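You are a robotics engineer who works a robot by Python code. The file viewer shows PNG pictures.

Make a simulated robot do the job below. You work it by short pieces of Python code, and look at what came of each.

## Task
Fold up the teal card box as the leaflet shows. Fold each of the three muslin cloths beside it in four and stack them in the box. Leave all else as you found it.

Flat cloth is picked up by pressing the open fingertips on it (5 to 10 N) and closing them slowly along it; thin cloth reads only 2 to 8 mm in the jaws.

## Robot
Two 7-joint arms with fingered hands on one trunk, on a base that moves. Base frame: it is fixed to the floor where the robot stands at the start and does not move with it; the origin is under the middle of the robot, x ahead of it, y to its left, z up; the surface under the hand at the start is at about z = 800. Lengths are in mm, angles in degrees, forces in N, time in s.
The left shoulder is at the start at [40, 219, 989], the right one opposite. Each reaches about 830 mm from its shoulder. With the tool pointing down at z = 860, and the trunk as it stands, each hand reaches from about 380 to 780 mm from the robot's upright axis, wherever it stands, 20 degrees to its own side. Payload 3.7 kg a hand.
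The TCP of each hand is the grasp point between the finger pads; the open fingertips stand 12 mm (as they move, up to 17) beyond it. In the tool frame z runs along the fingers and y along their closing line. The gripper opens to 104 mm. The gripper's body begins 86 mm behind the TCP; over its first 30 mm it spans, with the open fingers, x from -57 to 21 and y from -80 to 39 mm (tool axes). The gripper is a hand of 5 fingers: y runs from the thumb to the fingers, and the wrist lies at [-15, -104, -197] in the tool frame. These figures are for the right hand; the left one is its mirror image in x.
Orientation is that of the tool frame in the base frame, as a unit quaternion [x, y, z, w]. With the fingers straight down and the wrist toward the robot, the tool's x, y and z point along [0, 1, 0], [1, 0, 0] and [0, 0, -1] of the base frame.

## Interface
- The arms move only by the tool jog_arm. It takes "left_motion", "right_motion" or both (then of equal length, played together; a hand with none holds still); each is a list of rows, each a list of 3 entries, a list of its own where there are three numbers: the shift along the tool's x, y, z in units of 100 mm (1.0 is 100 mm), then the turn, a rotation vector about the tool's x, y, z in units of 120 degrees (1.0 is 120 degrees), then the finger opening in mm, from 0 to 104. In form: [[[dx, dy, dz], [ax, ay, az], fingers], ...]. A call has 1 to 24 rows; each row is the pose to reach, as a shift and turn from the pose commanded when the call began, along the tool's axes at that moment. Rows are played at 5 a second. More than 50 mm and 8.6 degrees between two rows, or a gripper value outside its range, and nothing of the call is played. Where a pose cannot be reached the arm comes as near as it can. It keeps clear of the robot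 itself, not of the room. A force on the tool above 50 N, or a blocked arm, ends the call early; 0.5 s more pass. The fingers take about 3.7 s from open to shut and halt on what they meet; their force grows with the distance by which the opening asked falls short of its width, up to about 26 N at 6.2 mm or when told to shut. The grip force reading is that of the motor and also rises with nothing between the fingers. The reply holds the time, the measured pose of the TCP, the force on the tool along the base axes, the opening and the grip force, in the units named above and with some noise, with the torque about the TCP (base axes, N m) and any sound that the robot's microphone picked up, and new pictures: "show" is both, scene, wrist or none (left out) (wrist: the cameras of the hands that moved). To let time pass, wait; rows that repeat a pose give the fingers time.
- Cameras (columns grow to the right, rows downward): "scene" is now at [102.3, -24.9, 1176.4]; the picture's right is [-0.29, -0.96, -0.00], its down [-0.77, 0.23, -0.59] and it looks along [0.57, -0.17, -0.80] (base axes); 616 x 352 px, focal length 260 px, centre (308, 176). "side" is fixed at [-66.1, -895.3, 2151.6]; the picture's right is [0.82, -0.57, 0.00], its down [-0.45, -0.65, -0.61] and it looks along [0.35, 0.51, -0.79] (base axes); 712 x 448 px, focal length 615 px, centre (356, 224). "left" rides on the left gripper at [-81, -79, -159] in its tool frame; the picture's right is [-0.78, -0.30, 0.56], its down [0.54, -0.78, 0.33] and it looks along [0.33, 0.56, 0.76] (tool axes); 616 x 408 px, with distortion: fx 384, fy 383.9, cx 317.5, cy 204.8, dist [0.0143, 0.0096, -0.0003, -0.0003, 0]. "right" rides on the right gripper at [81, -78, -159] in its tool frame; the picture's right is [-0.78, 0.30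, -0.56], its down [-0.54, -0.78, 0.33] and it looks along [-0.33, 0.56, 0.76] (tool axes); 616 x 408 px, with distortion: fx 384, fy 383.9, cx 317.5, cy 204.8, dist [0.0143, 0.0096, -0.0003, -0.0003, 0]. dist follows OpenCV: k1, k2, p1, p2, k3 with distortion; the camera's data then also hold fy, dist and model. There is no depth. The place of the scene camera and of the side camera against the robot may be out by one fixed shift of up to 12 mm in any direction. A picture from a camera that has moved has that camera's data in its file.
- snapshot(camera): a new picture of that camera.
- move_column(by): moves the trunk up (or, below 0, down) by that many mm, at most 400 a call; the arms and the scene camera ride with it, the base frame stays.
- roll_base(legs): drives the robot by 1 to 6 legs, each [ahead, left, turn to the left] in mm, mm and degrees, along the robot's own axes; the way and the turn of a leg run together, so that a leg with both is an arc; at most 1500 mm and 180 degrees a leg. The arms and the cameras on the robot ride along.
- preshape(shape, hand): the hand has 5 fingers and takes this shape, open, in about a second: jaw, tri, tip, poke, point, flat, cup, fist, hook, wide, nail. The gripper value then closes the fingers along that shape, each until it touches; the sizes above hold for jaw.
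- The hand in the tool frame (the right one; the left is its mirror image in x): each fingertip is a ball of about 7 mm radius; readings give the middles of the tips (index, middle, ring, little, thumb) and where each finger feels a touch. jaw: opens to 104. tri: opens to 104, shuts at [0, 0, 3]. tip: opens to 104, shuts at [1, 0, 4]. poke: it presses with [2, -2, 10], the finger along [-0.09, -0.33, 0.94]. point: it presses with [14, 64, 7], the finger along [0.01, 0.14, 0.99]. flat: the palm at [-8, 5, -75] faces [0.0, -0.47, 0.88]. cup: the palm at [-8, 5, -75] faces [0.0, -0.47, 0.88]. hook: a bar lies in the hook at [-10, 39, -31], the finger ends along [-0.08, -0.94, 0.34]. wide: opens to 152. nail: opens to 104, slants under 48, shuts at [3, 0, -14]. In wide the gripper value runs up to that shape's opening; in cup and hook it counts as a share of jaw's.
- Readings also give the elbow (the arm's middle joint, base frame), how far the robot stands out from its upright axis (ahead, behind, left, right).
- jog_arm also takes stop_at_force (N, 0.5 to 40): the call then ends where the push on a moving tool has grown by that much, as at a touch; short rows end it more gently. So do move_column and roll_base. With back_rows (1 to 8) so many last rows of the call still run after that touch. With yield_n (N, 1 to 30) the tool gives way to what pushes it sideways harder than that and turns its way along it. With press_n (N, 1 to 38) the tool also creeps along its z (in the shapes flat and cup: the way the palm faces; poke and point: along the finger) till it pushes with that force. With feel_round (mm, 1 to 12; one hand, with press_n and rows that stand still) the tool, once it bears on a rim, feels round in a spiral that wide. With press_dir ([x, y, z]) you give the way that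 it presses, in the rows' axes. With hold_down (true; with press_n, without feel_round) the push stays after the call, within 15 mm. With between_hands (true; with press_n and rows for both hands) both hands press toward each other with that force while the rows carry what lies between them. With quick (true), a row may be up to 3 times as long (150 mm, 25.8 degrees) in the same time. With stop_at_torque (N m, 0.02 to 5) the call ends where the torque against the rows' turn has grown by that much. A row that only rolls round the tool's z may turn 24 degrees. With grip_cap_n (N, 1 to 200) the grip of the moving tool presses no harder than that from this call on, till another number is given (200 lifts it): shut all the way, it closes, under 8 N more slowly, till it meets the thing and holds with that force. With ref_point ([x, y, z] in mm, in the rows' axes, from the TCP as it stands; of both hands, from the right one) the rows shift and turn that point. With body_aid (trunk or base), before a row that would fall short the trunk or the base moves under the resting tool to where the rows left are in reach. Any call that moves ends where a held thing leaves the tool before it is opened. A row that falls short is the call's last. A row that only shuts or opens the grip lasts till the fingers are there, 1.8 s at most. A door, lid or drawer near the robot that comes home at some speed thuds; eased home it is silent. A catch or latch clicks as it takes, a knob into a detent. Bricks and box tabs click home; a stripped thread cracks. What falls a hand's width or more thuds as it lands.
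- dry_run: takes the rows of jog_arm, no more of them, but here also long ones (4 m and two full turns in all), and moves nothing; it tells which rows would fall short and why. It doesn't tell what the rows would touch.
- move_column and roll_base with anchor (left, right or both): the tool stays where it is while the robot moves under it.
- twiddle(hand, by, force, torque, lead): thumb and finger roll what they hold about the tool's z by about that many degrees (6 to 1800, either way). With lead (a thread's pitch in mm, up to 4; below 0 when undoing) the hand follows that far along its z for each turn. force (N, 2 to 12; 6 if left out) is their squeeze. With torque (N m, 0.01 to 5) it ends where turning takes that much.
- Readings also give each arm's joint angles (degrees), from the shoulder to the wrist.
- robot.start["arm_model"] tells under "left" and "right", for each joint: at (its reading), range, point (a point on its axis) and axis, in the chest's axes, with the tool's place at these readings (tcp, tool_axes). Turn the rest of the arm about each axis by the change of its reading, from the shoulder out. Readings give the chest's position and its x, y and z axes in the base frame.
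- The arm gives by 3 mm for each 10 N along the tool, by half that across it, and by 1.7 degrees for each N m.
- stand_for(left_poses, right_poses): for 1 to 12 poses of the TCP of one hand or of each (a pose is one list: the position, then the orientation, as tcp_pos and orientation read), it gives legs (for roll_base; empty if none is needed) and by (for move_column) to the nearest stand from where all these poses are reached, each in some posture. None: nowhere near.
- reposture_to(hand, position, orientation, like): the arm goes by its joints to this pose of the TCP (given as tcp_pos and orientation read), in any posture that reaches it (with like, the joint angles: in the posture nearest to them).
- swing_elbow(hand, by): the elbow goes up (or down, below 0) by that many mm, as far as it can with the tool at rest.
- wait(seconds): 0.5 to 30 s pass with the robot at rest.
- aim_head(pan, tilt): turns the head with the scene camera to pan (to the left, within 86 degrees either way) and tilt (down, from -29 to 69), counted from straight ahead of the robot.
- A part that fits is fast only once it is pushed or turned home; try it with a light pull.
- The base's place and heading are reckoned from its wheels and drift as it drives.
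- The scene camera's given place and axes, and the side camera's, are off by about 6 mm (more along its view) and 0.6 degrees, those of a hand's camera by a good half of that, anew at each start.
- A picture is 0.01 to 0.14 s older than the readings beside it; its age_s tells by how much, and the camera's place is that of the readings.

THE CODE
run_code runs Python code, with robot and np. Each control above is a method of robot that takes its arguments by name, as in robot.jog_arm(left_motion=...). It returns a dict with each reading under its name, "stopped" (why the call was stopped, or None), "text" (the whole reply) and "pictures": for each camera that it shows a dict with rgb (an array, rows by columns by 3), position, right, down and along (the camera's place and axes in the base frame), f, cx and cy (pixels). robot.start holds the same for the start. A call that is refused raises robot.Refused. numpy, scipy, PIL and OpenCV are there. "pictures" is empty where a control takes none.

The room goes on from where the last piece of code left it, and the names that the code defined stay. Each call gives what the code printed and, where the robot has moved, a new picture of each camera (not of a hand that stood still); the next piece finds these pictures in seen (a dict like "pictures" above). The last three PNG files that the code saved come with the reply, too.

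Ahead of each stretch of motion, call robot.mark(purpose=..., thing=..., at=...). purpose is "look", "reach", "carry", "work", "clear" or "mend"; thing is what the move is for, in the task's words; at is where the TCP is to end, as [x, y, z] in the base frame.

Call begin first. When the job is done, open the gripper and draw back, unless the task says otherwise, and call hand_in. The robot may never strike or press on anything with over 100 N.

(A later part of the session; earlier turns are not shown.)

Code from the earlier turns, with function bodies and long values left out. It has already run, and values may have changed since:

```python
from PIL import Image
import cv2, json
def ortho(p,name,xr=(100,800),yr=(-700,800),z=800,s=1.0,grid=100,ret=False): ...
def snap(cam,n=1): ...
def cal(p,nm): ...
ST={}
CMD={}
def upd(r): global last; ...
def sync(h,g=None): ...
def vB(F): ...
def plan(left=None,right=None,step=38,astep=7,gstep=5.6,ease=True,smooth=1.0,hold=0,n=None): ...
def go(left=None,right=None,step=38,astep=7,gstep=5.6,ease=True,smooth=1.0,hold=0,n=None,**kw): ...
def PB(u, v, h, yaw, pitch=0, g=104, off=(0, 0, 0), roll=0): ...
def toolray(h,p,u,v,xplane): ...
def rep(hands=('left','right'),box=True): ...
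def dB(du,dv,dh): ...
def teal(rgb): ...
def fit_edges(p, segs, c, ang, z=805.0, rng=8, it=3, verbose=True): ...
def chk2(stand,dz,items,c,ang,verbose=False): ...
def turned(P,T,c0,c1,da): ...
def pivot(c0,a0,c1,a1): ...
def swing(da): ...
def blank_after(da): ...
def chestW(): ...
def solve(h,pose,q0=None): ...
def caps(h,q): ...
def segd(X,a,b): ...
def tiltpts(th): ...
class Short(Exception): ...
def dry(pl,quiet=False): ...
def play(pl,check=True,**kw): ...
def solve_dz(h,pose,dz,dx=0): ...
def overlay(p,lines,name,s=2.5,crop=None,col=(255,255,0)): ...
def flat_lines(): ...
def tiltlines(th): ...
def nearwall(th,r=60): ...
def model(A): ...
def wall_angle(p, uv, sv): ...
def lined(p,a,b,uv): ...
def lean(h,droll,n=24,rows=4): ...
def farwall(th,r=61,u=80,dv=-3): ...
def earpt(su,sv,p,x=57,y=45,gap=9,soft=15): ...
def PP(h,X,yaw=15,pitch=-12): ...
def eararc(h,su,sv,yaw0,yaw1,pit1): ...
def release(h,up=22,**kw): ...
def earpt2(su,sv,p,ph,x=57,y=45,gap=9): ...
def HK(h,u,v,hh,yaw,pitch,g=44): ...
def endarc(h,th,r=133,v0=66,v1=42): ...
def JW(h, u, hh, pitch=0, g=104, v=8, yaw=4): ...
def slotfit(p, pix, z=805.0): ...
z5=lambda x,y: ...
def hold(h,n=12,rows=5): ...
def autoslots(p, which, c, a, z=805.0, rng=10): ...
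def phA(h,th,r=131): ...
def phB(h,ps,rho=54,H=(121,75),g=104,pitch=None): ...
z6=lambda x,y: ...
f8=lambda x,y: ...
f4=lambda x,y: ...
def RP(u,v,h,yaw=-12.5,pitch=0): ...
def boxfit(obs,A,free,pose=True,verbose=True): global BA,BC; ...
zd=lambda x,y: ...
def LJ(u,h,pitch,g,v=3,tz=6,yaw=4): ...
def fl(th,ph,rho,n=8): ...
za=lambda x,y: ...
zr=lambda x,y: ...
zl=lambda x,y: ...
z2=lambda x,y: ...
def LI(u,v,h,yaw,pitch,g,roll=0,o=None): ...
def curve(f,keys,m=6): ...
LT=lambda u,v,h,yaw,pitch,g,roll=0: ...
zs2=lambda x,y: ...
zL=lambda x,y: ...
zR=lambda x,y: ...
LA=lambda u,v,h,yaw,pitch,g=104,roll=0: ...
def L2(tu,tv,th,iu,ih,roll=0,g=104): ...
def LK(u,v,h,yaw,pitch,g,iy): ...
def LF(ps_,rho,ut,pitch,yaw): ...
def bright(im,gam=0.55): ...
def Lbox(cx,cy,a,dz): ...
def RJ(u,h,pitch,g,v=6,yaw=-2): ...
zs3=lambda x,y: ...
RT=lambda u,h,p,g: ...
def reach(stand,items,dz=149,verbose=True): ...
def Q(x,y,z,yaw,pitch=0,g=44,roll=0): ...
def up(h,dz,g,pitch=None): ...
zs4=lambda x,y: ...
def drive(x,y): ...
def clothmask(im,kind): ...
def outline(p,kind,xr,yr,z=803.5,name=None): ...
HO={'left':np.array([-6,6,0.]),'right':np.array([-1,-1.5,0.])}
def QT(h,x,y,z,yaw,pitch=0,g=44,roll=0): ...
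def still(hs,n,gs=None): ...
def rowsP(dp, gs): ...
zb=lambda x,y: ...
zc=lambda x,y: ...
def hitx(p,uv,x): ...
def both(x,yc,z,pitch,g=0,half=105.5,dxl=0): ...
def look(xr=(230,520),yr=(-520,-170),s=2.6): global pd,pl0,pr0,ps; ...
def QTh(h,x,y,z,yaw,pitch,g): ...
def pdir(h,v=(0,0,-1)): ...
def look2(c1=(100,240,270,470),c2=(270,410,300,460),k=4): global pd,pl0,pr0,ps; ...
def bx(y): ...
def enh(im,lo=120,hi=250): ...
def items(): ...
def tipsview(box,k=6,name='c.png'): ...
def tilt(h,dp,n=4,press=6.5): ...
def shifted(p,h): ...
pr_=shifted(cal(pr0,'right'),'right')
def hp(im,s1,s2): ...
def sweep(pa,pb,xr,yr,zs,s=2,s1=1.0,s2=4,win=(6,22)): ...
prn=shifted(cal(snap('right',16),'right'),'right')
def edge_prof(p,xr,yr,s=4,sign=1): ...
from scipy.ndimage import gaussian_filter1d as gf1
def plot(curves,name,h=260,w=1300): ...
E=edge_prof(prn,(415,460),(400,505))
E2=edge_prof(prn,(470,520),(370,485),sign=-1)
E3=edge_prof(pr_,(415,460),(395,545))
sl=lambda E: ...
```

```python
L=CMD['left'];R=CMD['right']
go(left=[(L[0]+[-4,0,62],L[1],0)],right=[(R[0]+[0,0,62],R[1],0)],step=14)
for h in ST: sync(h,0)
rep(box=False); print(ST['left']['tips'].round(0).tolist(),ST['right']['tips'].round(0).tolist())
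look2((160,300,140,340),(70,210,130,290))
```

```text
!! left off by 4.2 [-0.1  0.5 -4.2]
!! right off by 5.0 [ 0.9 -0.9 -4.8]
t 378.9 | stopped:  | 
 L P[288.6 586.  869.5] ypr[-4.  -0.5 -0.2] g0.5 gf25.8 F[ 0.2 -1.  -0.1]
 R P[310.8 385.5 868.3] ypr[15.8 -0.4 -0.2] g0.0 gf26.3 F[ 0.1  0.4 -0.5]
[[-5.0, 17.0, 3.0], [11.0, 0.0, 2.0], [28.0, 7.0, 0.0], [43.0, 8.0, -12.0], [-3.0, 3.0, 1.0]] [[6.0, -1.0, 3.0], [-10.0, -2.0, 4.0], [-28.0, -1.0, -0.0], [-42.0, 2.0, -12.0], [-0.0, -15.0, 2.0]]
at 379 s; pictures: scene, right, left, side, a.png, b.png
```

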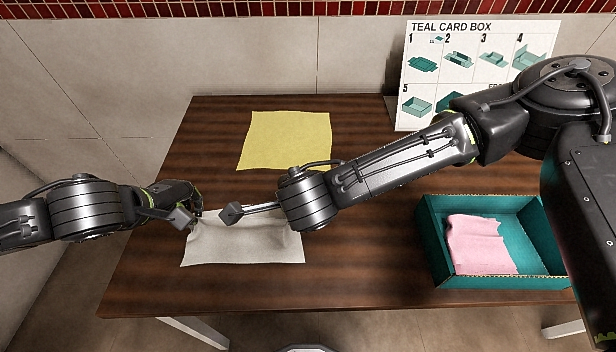

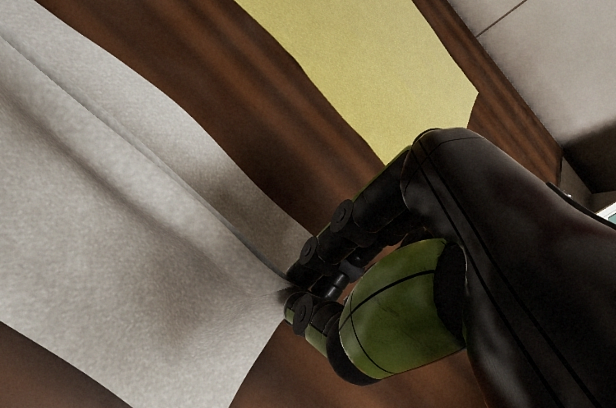

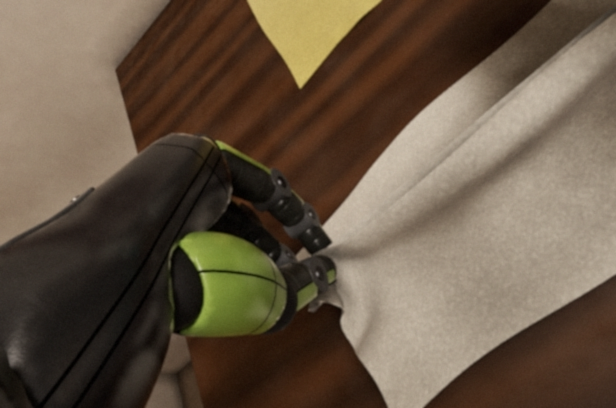

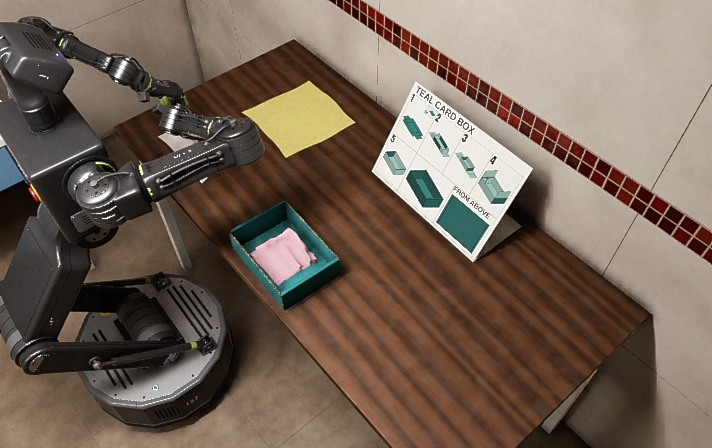

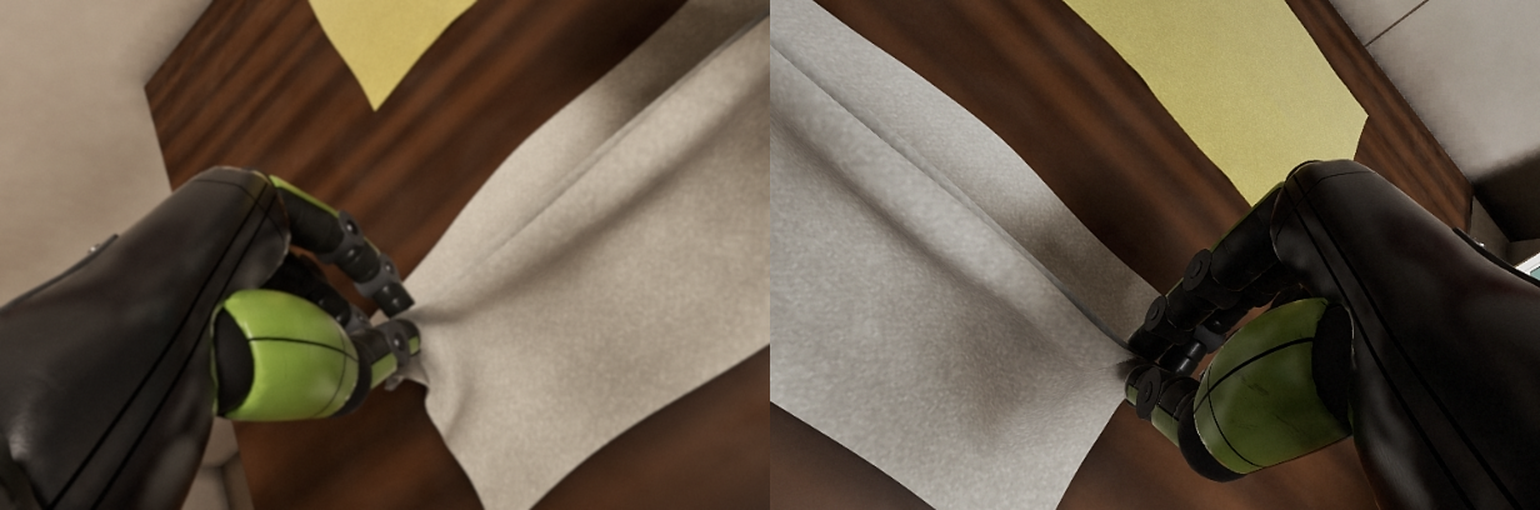

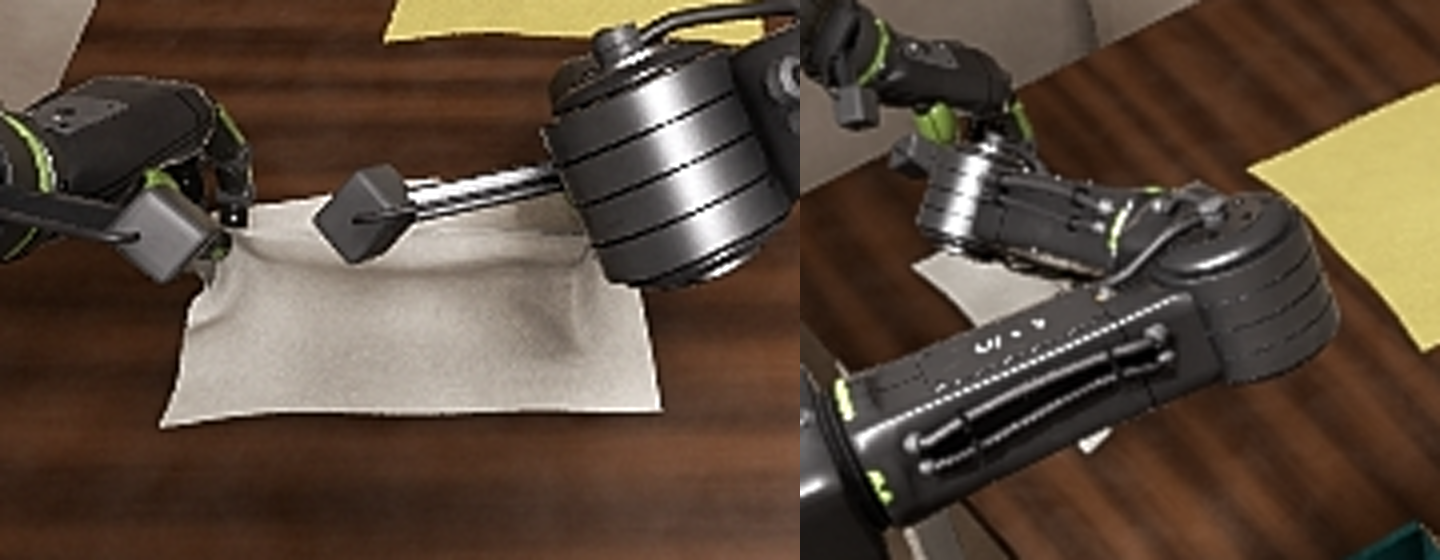

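```python
robot.mark(purpose='work',thing='white muslin cloth, first fold',at=[432,498,823])
L0=CMD['left'][0].copy();R0=CMD['right'][0].copy()
def pair(d,z,p,g=0,L0=L0,R0=R0,hd=5,yl=-4,yr=16):
    u=np.array([np.cos(np.radians(hd)),np.sin(np.radians(hd))])*d
    return Q(L0[0]+u[0],L0[1]+u[1],z,yl,p,g),Q(R0[0]+u[0],R0[1]+u[1],z-0.5,yr,p-0.5,g)
keys=[(-3,915,0),(-2,942,1),(14,934,5),(42,912,9),(74,886,13),(105,855,17),(134,823,20)]
WP=[pair(*k) for k in keys]
pl=plan(left=[w[0] for w in WP],right=[w[1] for w in WP],step=18,smooth=0.7); print(len(pl['left']))
play(pl); rep(box=False); print(ST['left']['tips'].round(0).tolist(),ST['right']['tips'].round(0).tolist())
look((200,520),(310,670),2.4)
```

```text
16
t 383.3 | stopped:  | 
 L P[421.9 597.4 823.1] ypr[-4.4 20.   0.3] g0.5 gf26.0 F[ 0.2 -1.1 -0.3]
 R P[444.3 396.9 822.8] ypr[15.9 19.4 -0.1] g0.0 gf26.1 F[-0.1  0.9 -0.4]
[[-5.0, 17.0, 3.0], [11.0, 0.0, 2.0], [28.0, 7.0, 0.0], [43.0, 8.0, -11.0], [-3.0, 3.0, 1.0]] [[6.0, -1.0, 3.0], [-10.0, -2.0, 4.0], [-28.0, -1.0, -0.0], [-42.0, 2.0, -12.0], [0.0, -15.0, 0.0]]
at 383 s; pictures: scene, right, left, side, a.png, b.png, c.png
```

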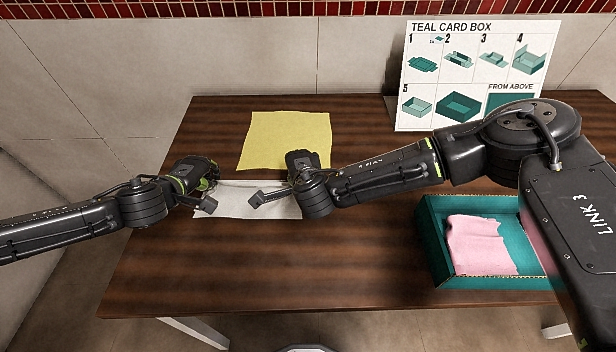

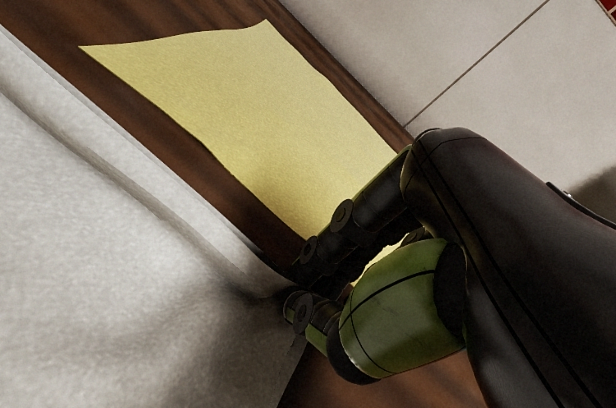

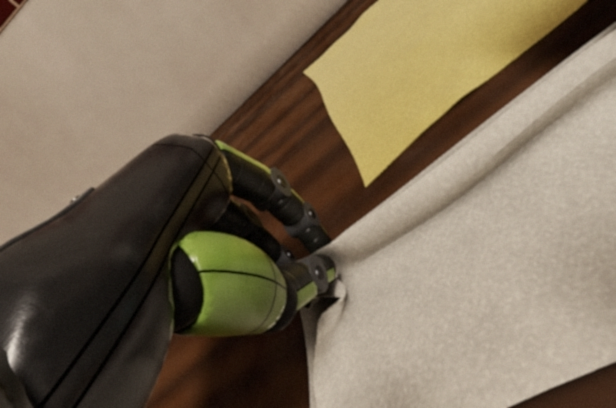

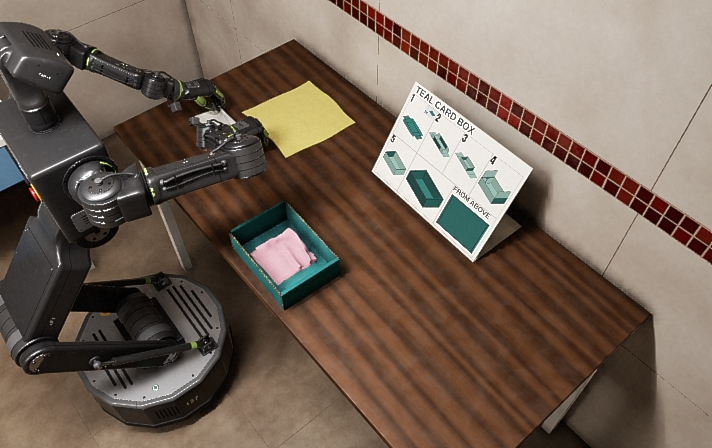

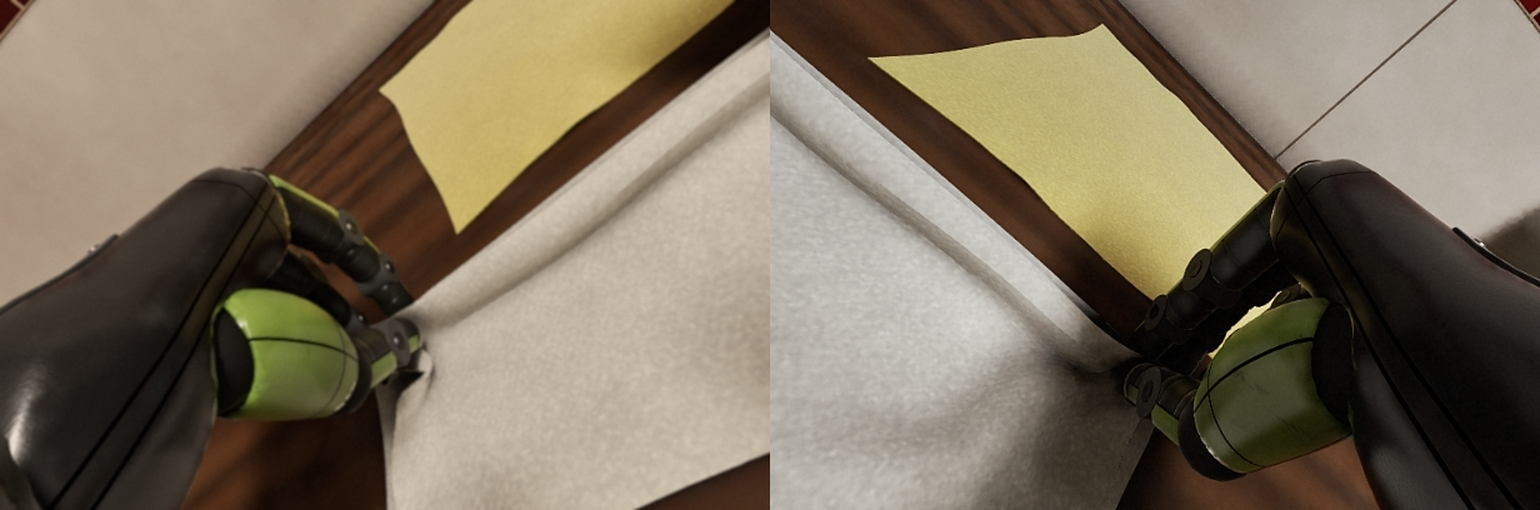

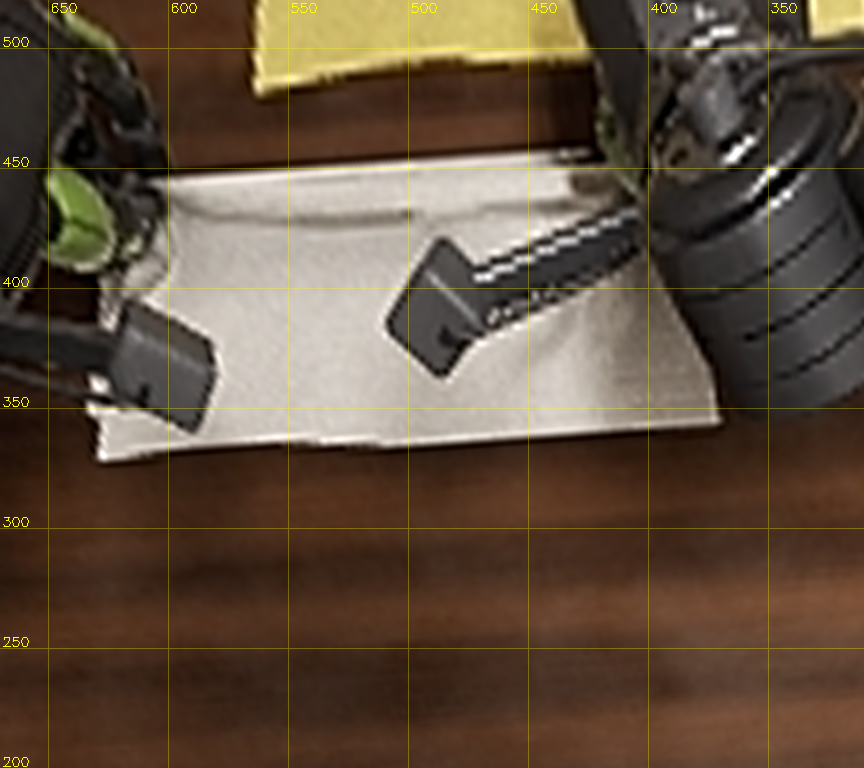

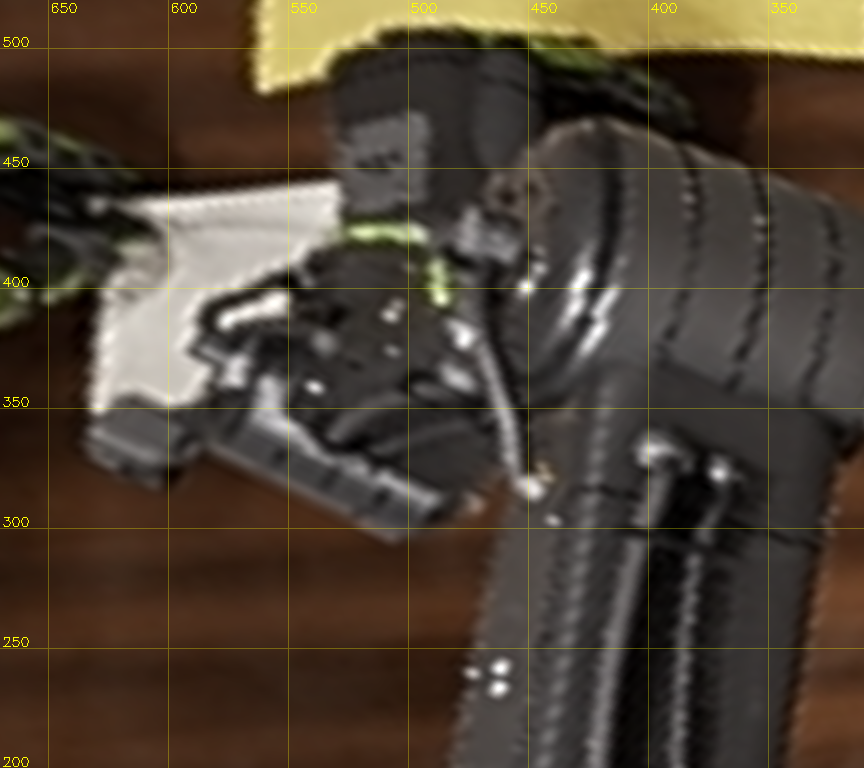

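```python
robot.mark(purpose='clear',thing='white muslin cloth',at=[434,498,900])
WP=[pair(136,827,20,22),pair(138,832,20,36),pair(140,856,18,40),pair(134,905,8,44)]
pl=plan(left=[w[0] for w in WP],right=[w[1] for w in WP],step=22,smooth=0.5); print(len(pl['left']))
play(pl); rep(box=False)
look((250,520),(330,680),2.8)
```

```text
11
t 386.0 | stopped:  | 
 L P[421.7 598.3 905.1] ypr[-4.2  8.3  0.4] g42.3 gf0.1 F[ 0.2  0.2 -0.2]
 R P[445.  396.7 905. ] ypr[15.8  7.5 -0.1] g43.9 gf0.0 F[-0.2 -0.5 -0.2]
at 386 s; pictures: scene, right, left, side, a.png, b.png, c.png
```

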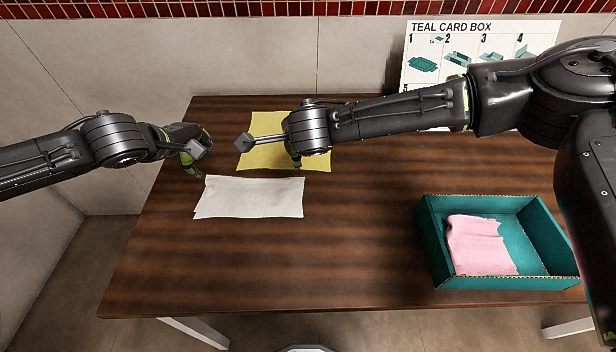

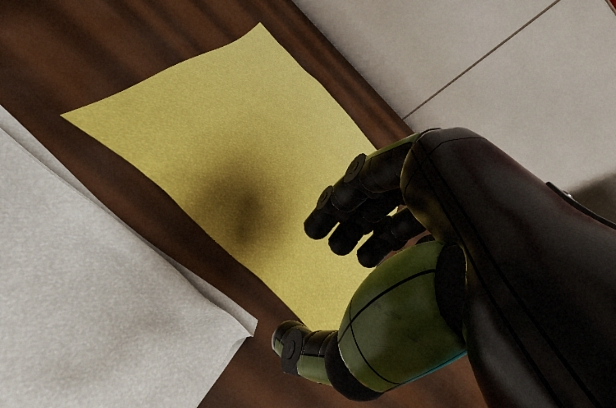

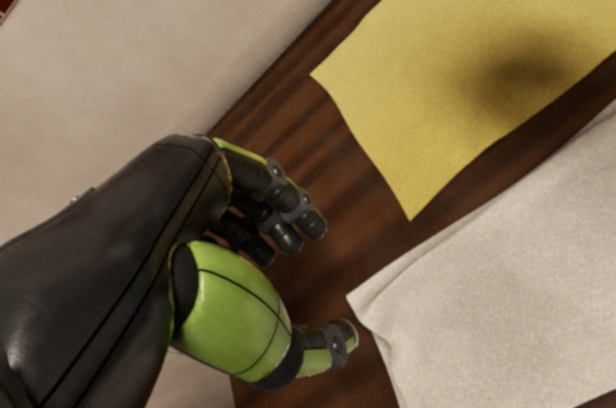

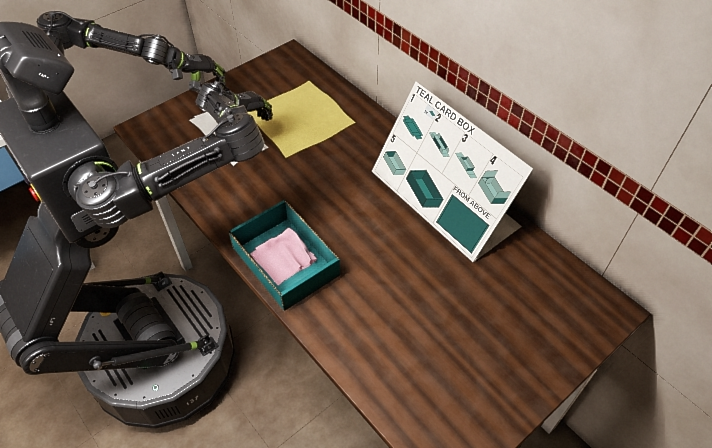

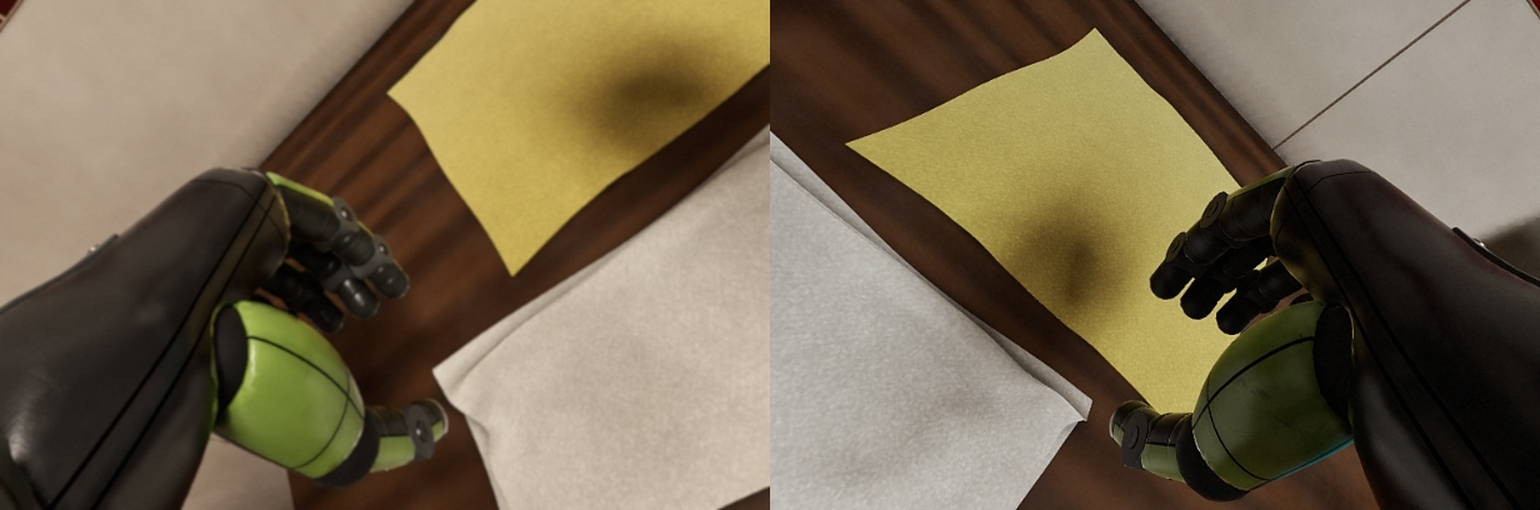

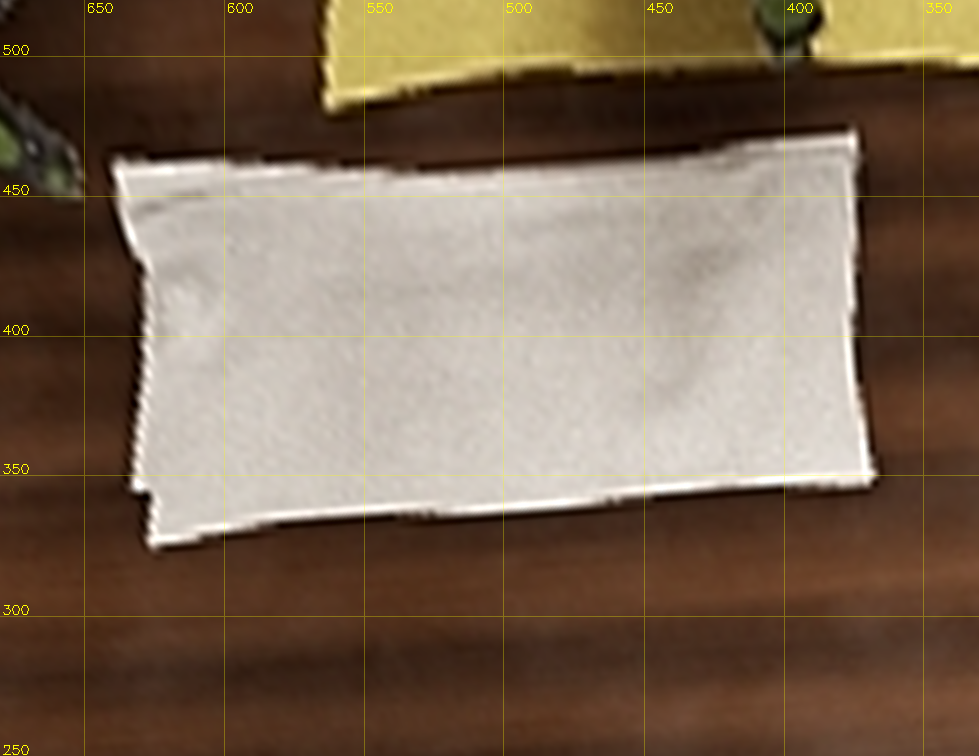

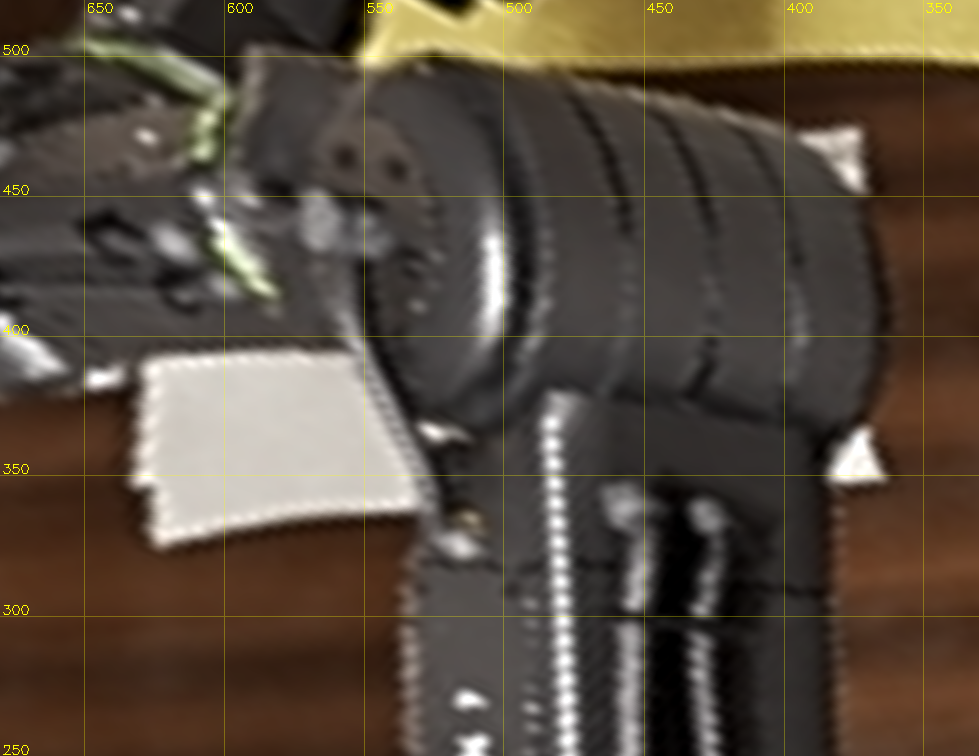

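```python
robot.mark(purpose='reach',thing='white muslin cloth, middle of the doubled strip',at=[399,503,830])
HO['right']=np.array([1,-2,0.])
pl=plan(left=[QT('left',425,680,935,-4,6,48),QT('left',450,735,950,-4,4,54)],
        right=[QT('right',425,430,895,45,4,46),QT('right',401,495,865,85,1,48),QT('right',399,503,832,92.5,0.3,48)])
print(len(pl['left'])); play(pl); rep(box=False); print(ST['right']['q'])
look((280,520),(330,680),2.8); tipsview((180,150,330,240),8)
```

```text
12
t 388.9 | stopped:  | 
 L P[457.2 729.5 951.3] ypr[-4.3  4.1 -0. ] g52.7 gf0.0 F[ 0.2 -0.1  0.1]
 R P[397.9 504.3 832.4] ypr[92.6  0.5  0.3] g47.9 gf0.1 F[ 0.  -0.4 -0.3]
[ 82.2   2.5 -99.1  64.4 108.8 -45.6 -36.5]
at 389 s; pictures: scene, right, left, side, a.png, b.png, c.png
```

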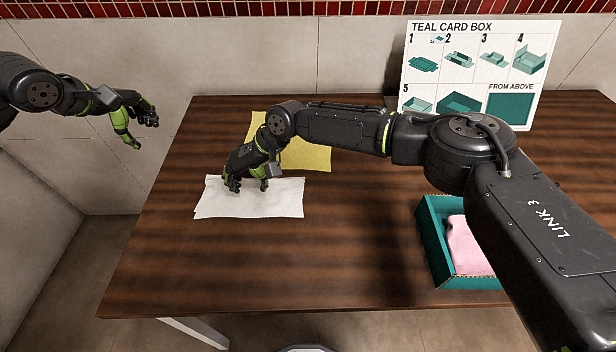

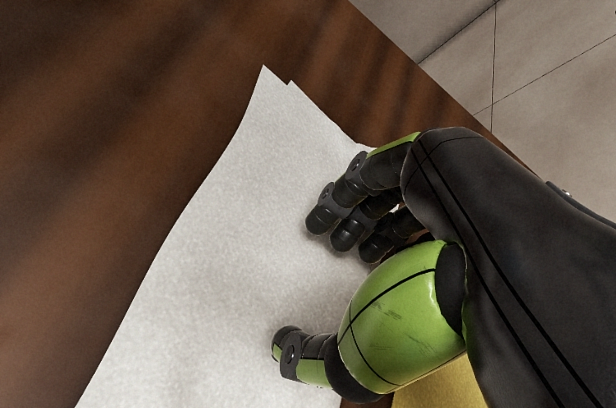

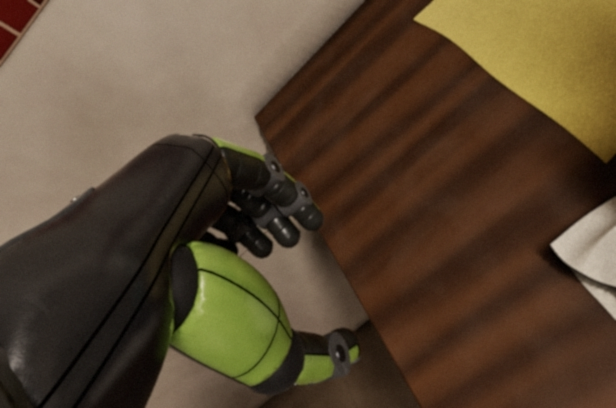

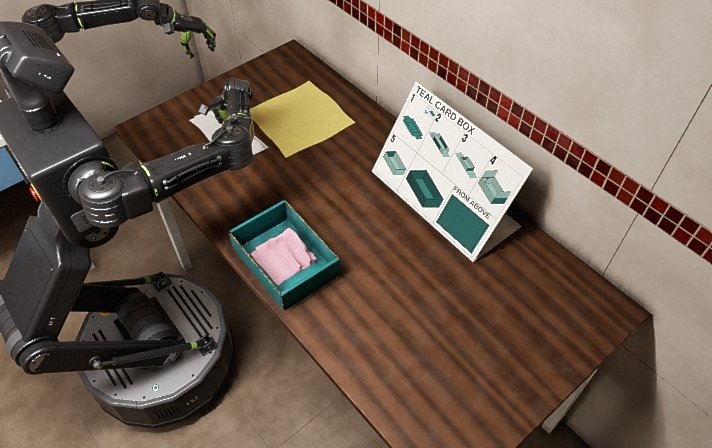

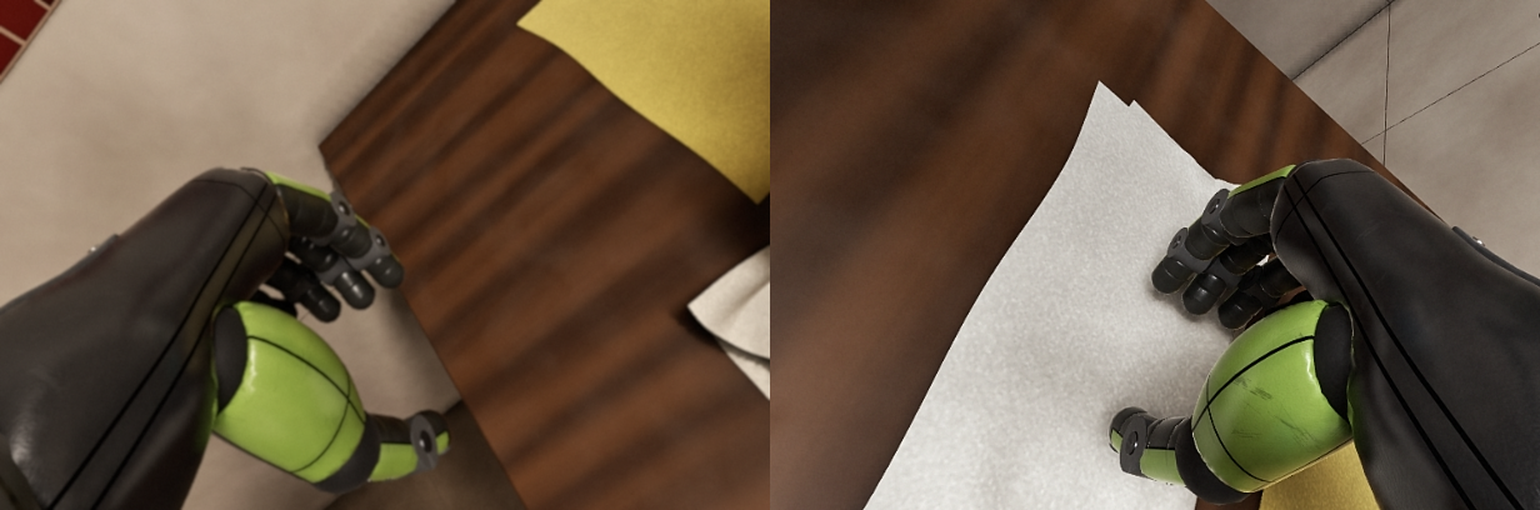

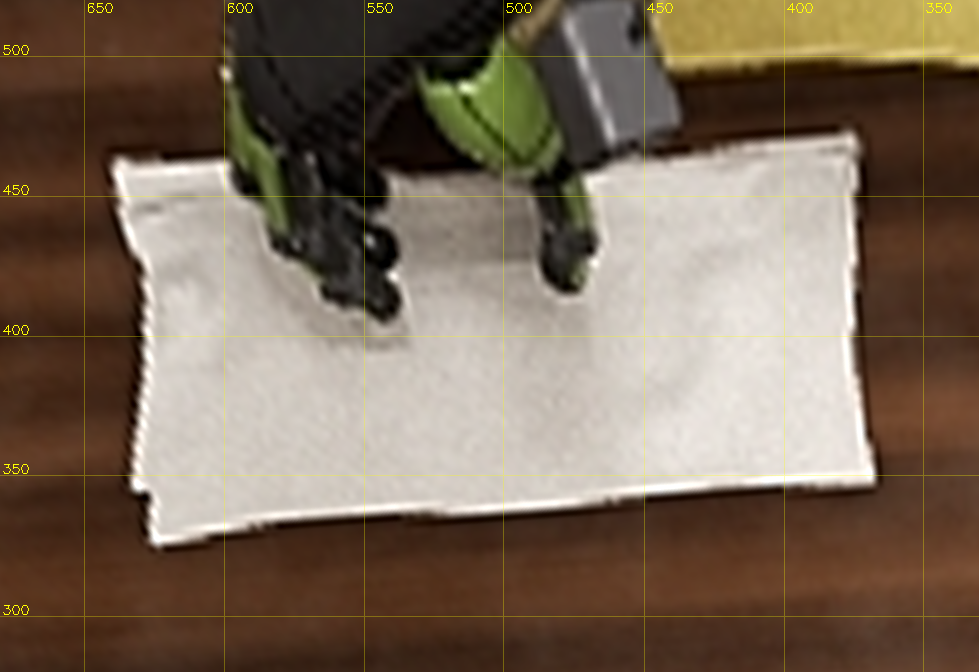

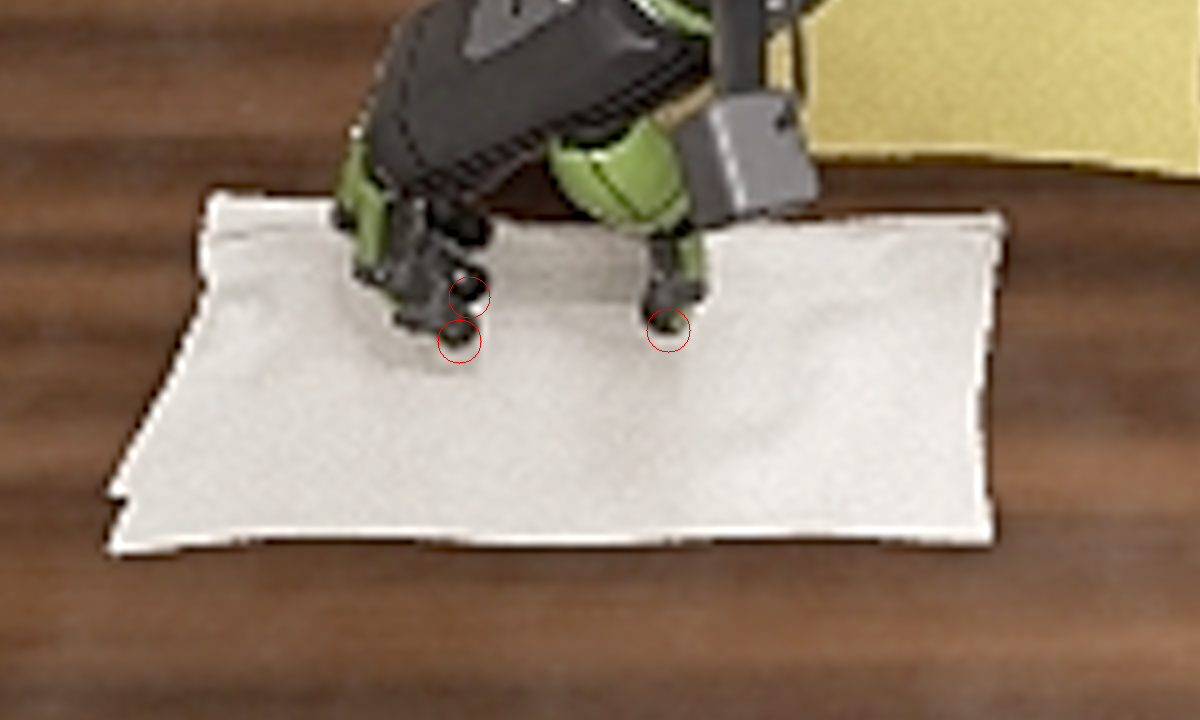

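```python
HO['right']=np.array([5,-1.5,0.])
go(right=[QT('right',398,502.5,820,92.5,0.3,48)],step=12)
r=upd(robot.jog_arm(**still(('right',),6),press_n=9)); sync('right'); rep(('right',),box=False)
print([l for l in last['text'].split('\n') if 'torque' in l]); print(ST['right']['tips'].round(1).tolist())
```

```text
t 391.4 | stopped:  | left_mean force: [0.32, 0.01, -0.09] / right_mean force: [-0.62, -1.08, 5.94]
 R P[393.8 505.  813.2] ypr[92.5  0.9  0.1] g46.9 gf0.0 F[-1.1 -0.9 10.2]
['left_torque: [0.0, 0.02, 0.01]', 'right_torque: [0.07, 0.03, 0.06]']
[[5.9, 30.0, 3.2], [-10.4, 30.9, 3.2], [-27.4, 32.0, -0.6], [-42.5, 34.3, -11.3], [0.1, -31.9, 3.2]]
at 391 s; pictures: scene, right, side
```

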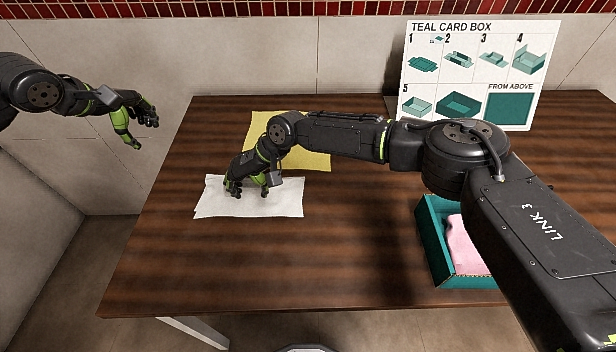

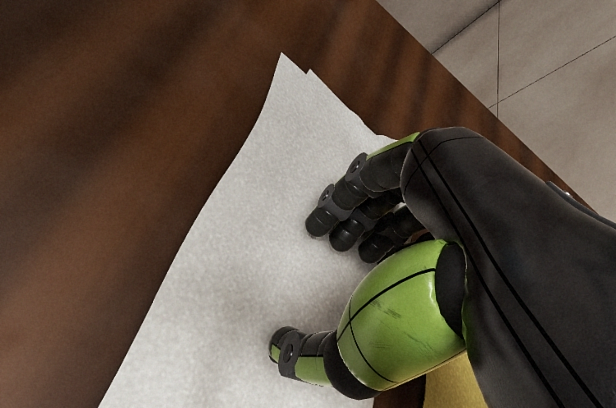

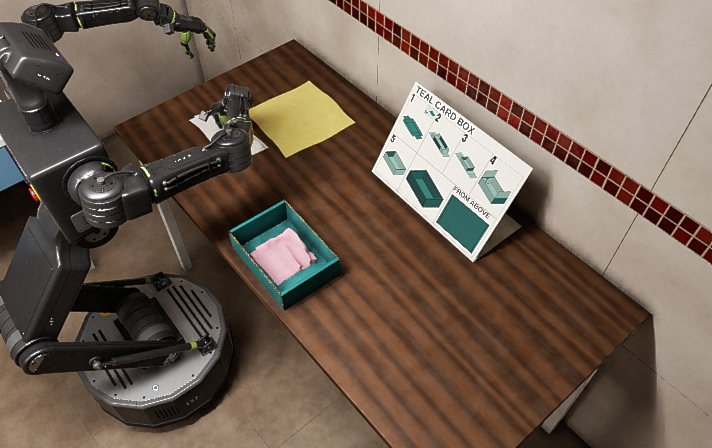

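```python
robot.mark(purpose='work',thing='white muslin cloth, second fold',at=[394,505,814])
r=upd(robot.jog_arm(**still(('right',),4,[0]*4),press_n=8)); sync('right',0); rep(('right',),box=False)
print(ST['right']['tips'].round(1).tolist())
look((280,520),(330,680),2.8)
```

```text
t 394.3 | stopped:  | left_mean force: [0.22, 0.08, -0.01] / right_mean force: [0.64, -2.34, 8.13]
 R P[395.  503.4 813.4] ypr[92.4  0.6 -0. ] g0.3 gf25.8 F[-0.1 -2.6  8.4]
[[5.8, 10.4, 2.3], [-9.9, 6.4, 5.1], [-28.1, 1.9, -0.8], [-41.4, 5.8, -11.8], [1.3, -5.6, 3.0]]
at 394 s; pictures: scene, right, side, a.png, b.png, c.png
```

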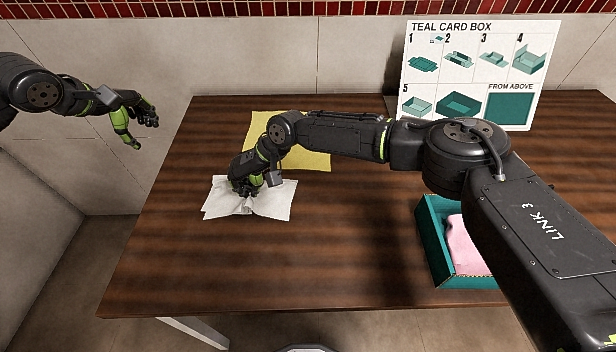

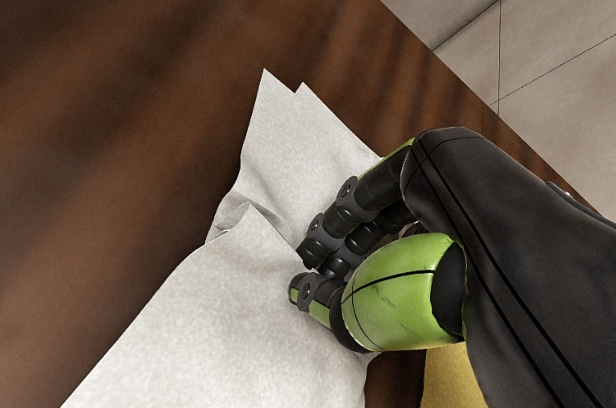

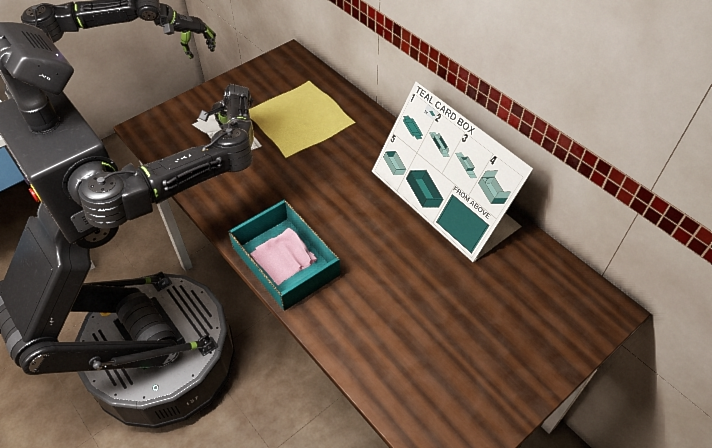

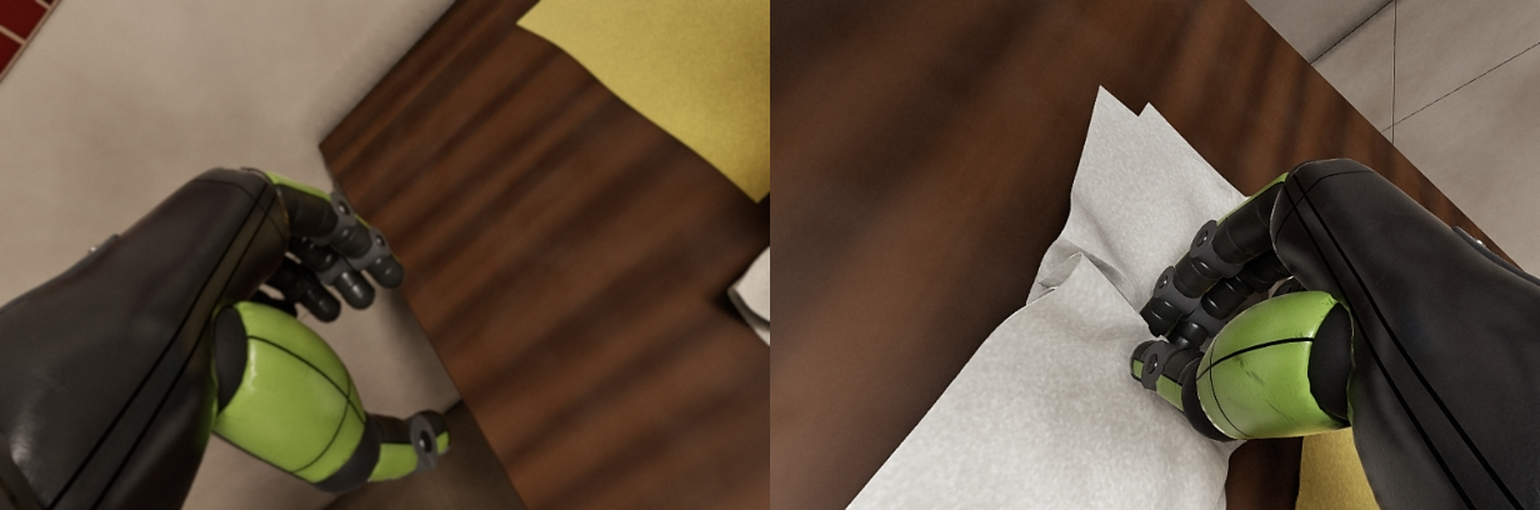

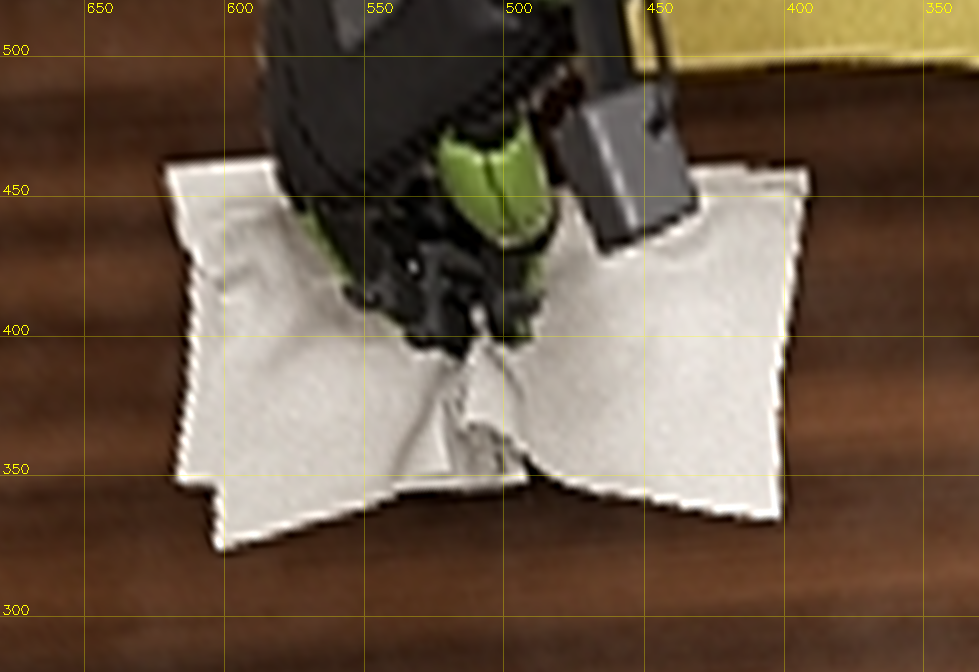

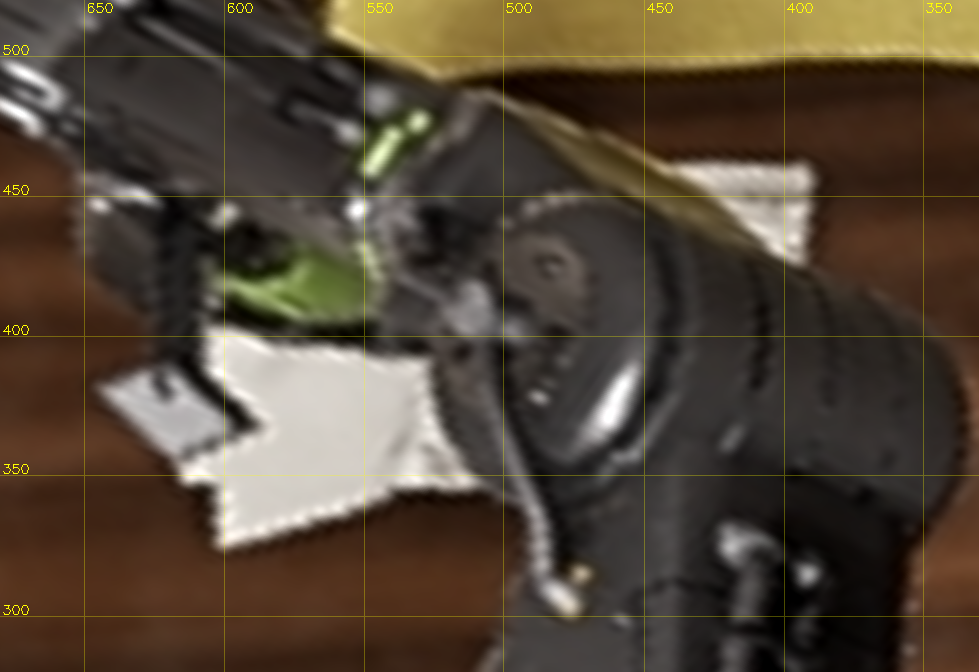

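```python
P,T,g=CMD['right']
go(right=[(P+[0,0,80],T,0)],step=15)
sync('right',0); rep(('right',),box=False); print(ST['right']['tips'].round(1).tolist())
look2((130,270,150,350),(60,200,160,320))
```

```text
!! right off by 4.6 [-1.7  0.6 -4.2]
t 396.5 | stopped:  | 
 R P[393.3 504.  889.2] ypr[92.7  0.3  0.1] g0.2 gf25.9 F[ 0.1 -0.5 -0.5]
[[5.8, 10.4, 2.3], [-9.9, 6.4, 5.1], [-28.1, 1.9, -0.8], [-41.4, 5.8, -11.8], [1.3, -5.8, 2.9]]
at 397 s; pictures: scene, right, side, a.png, b.png
```

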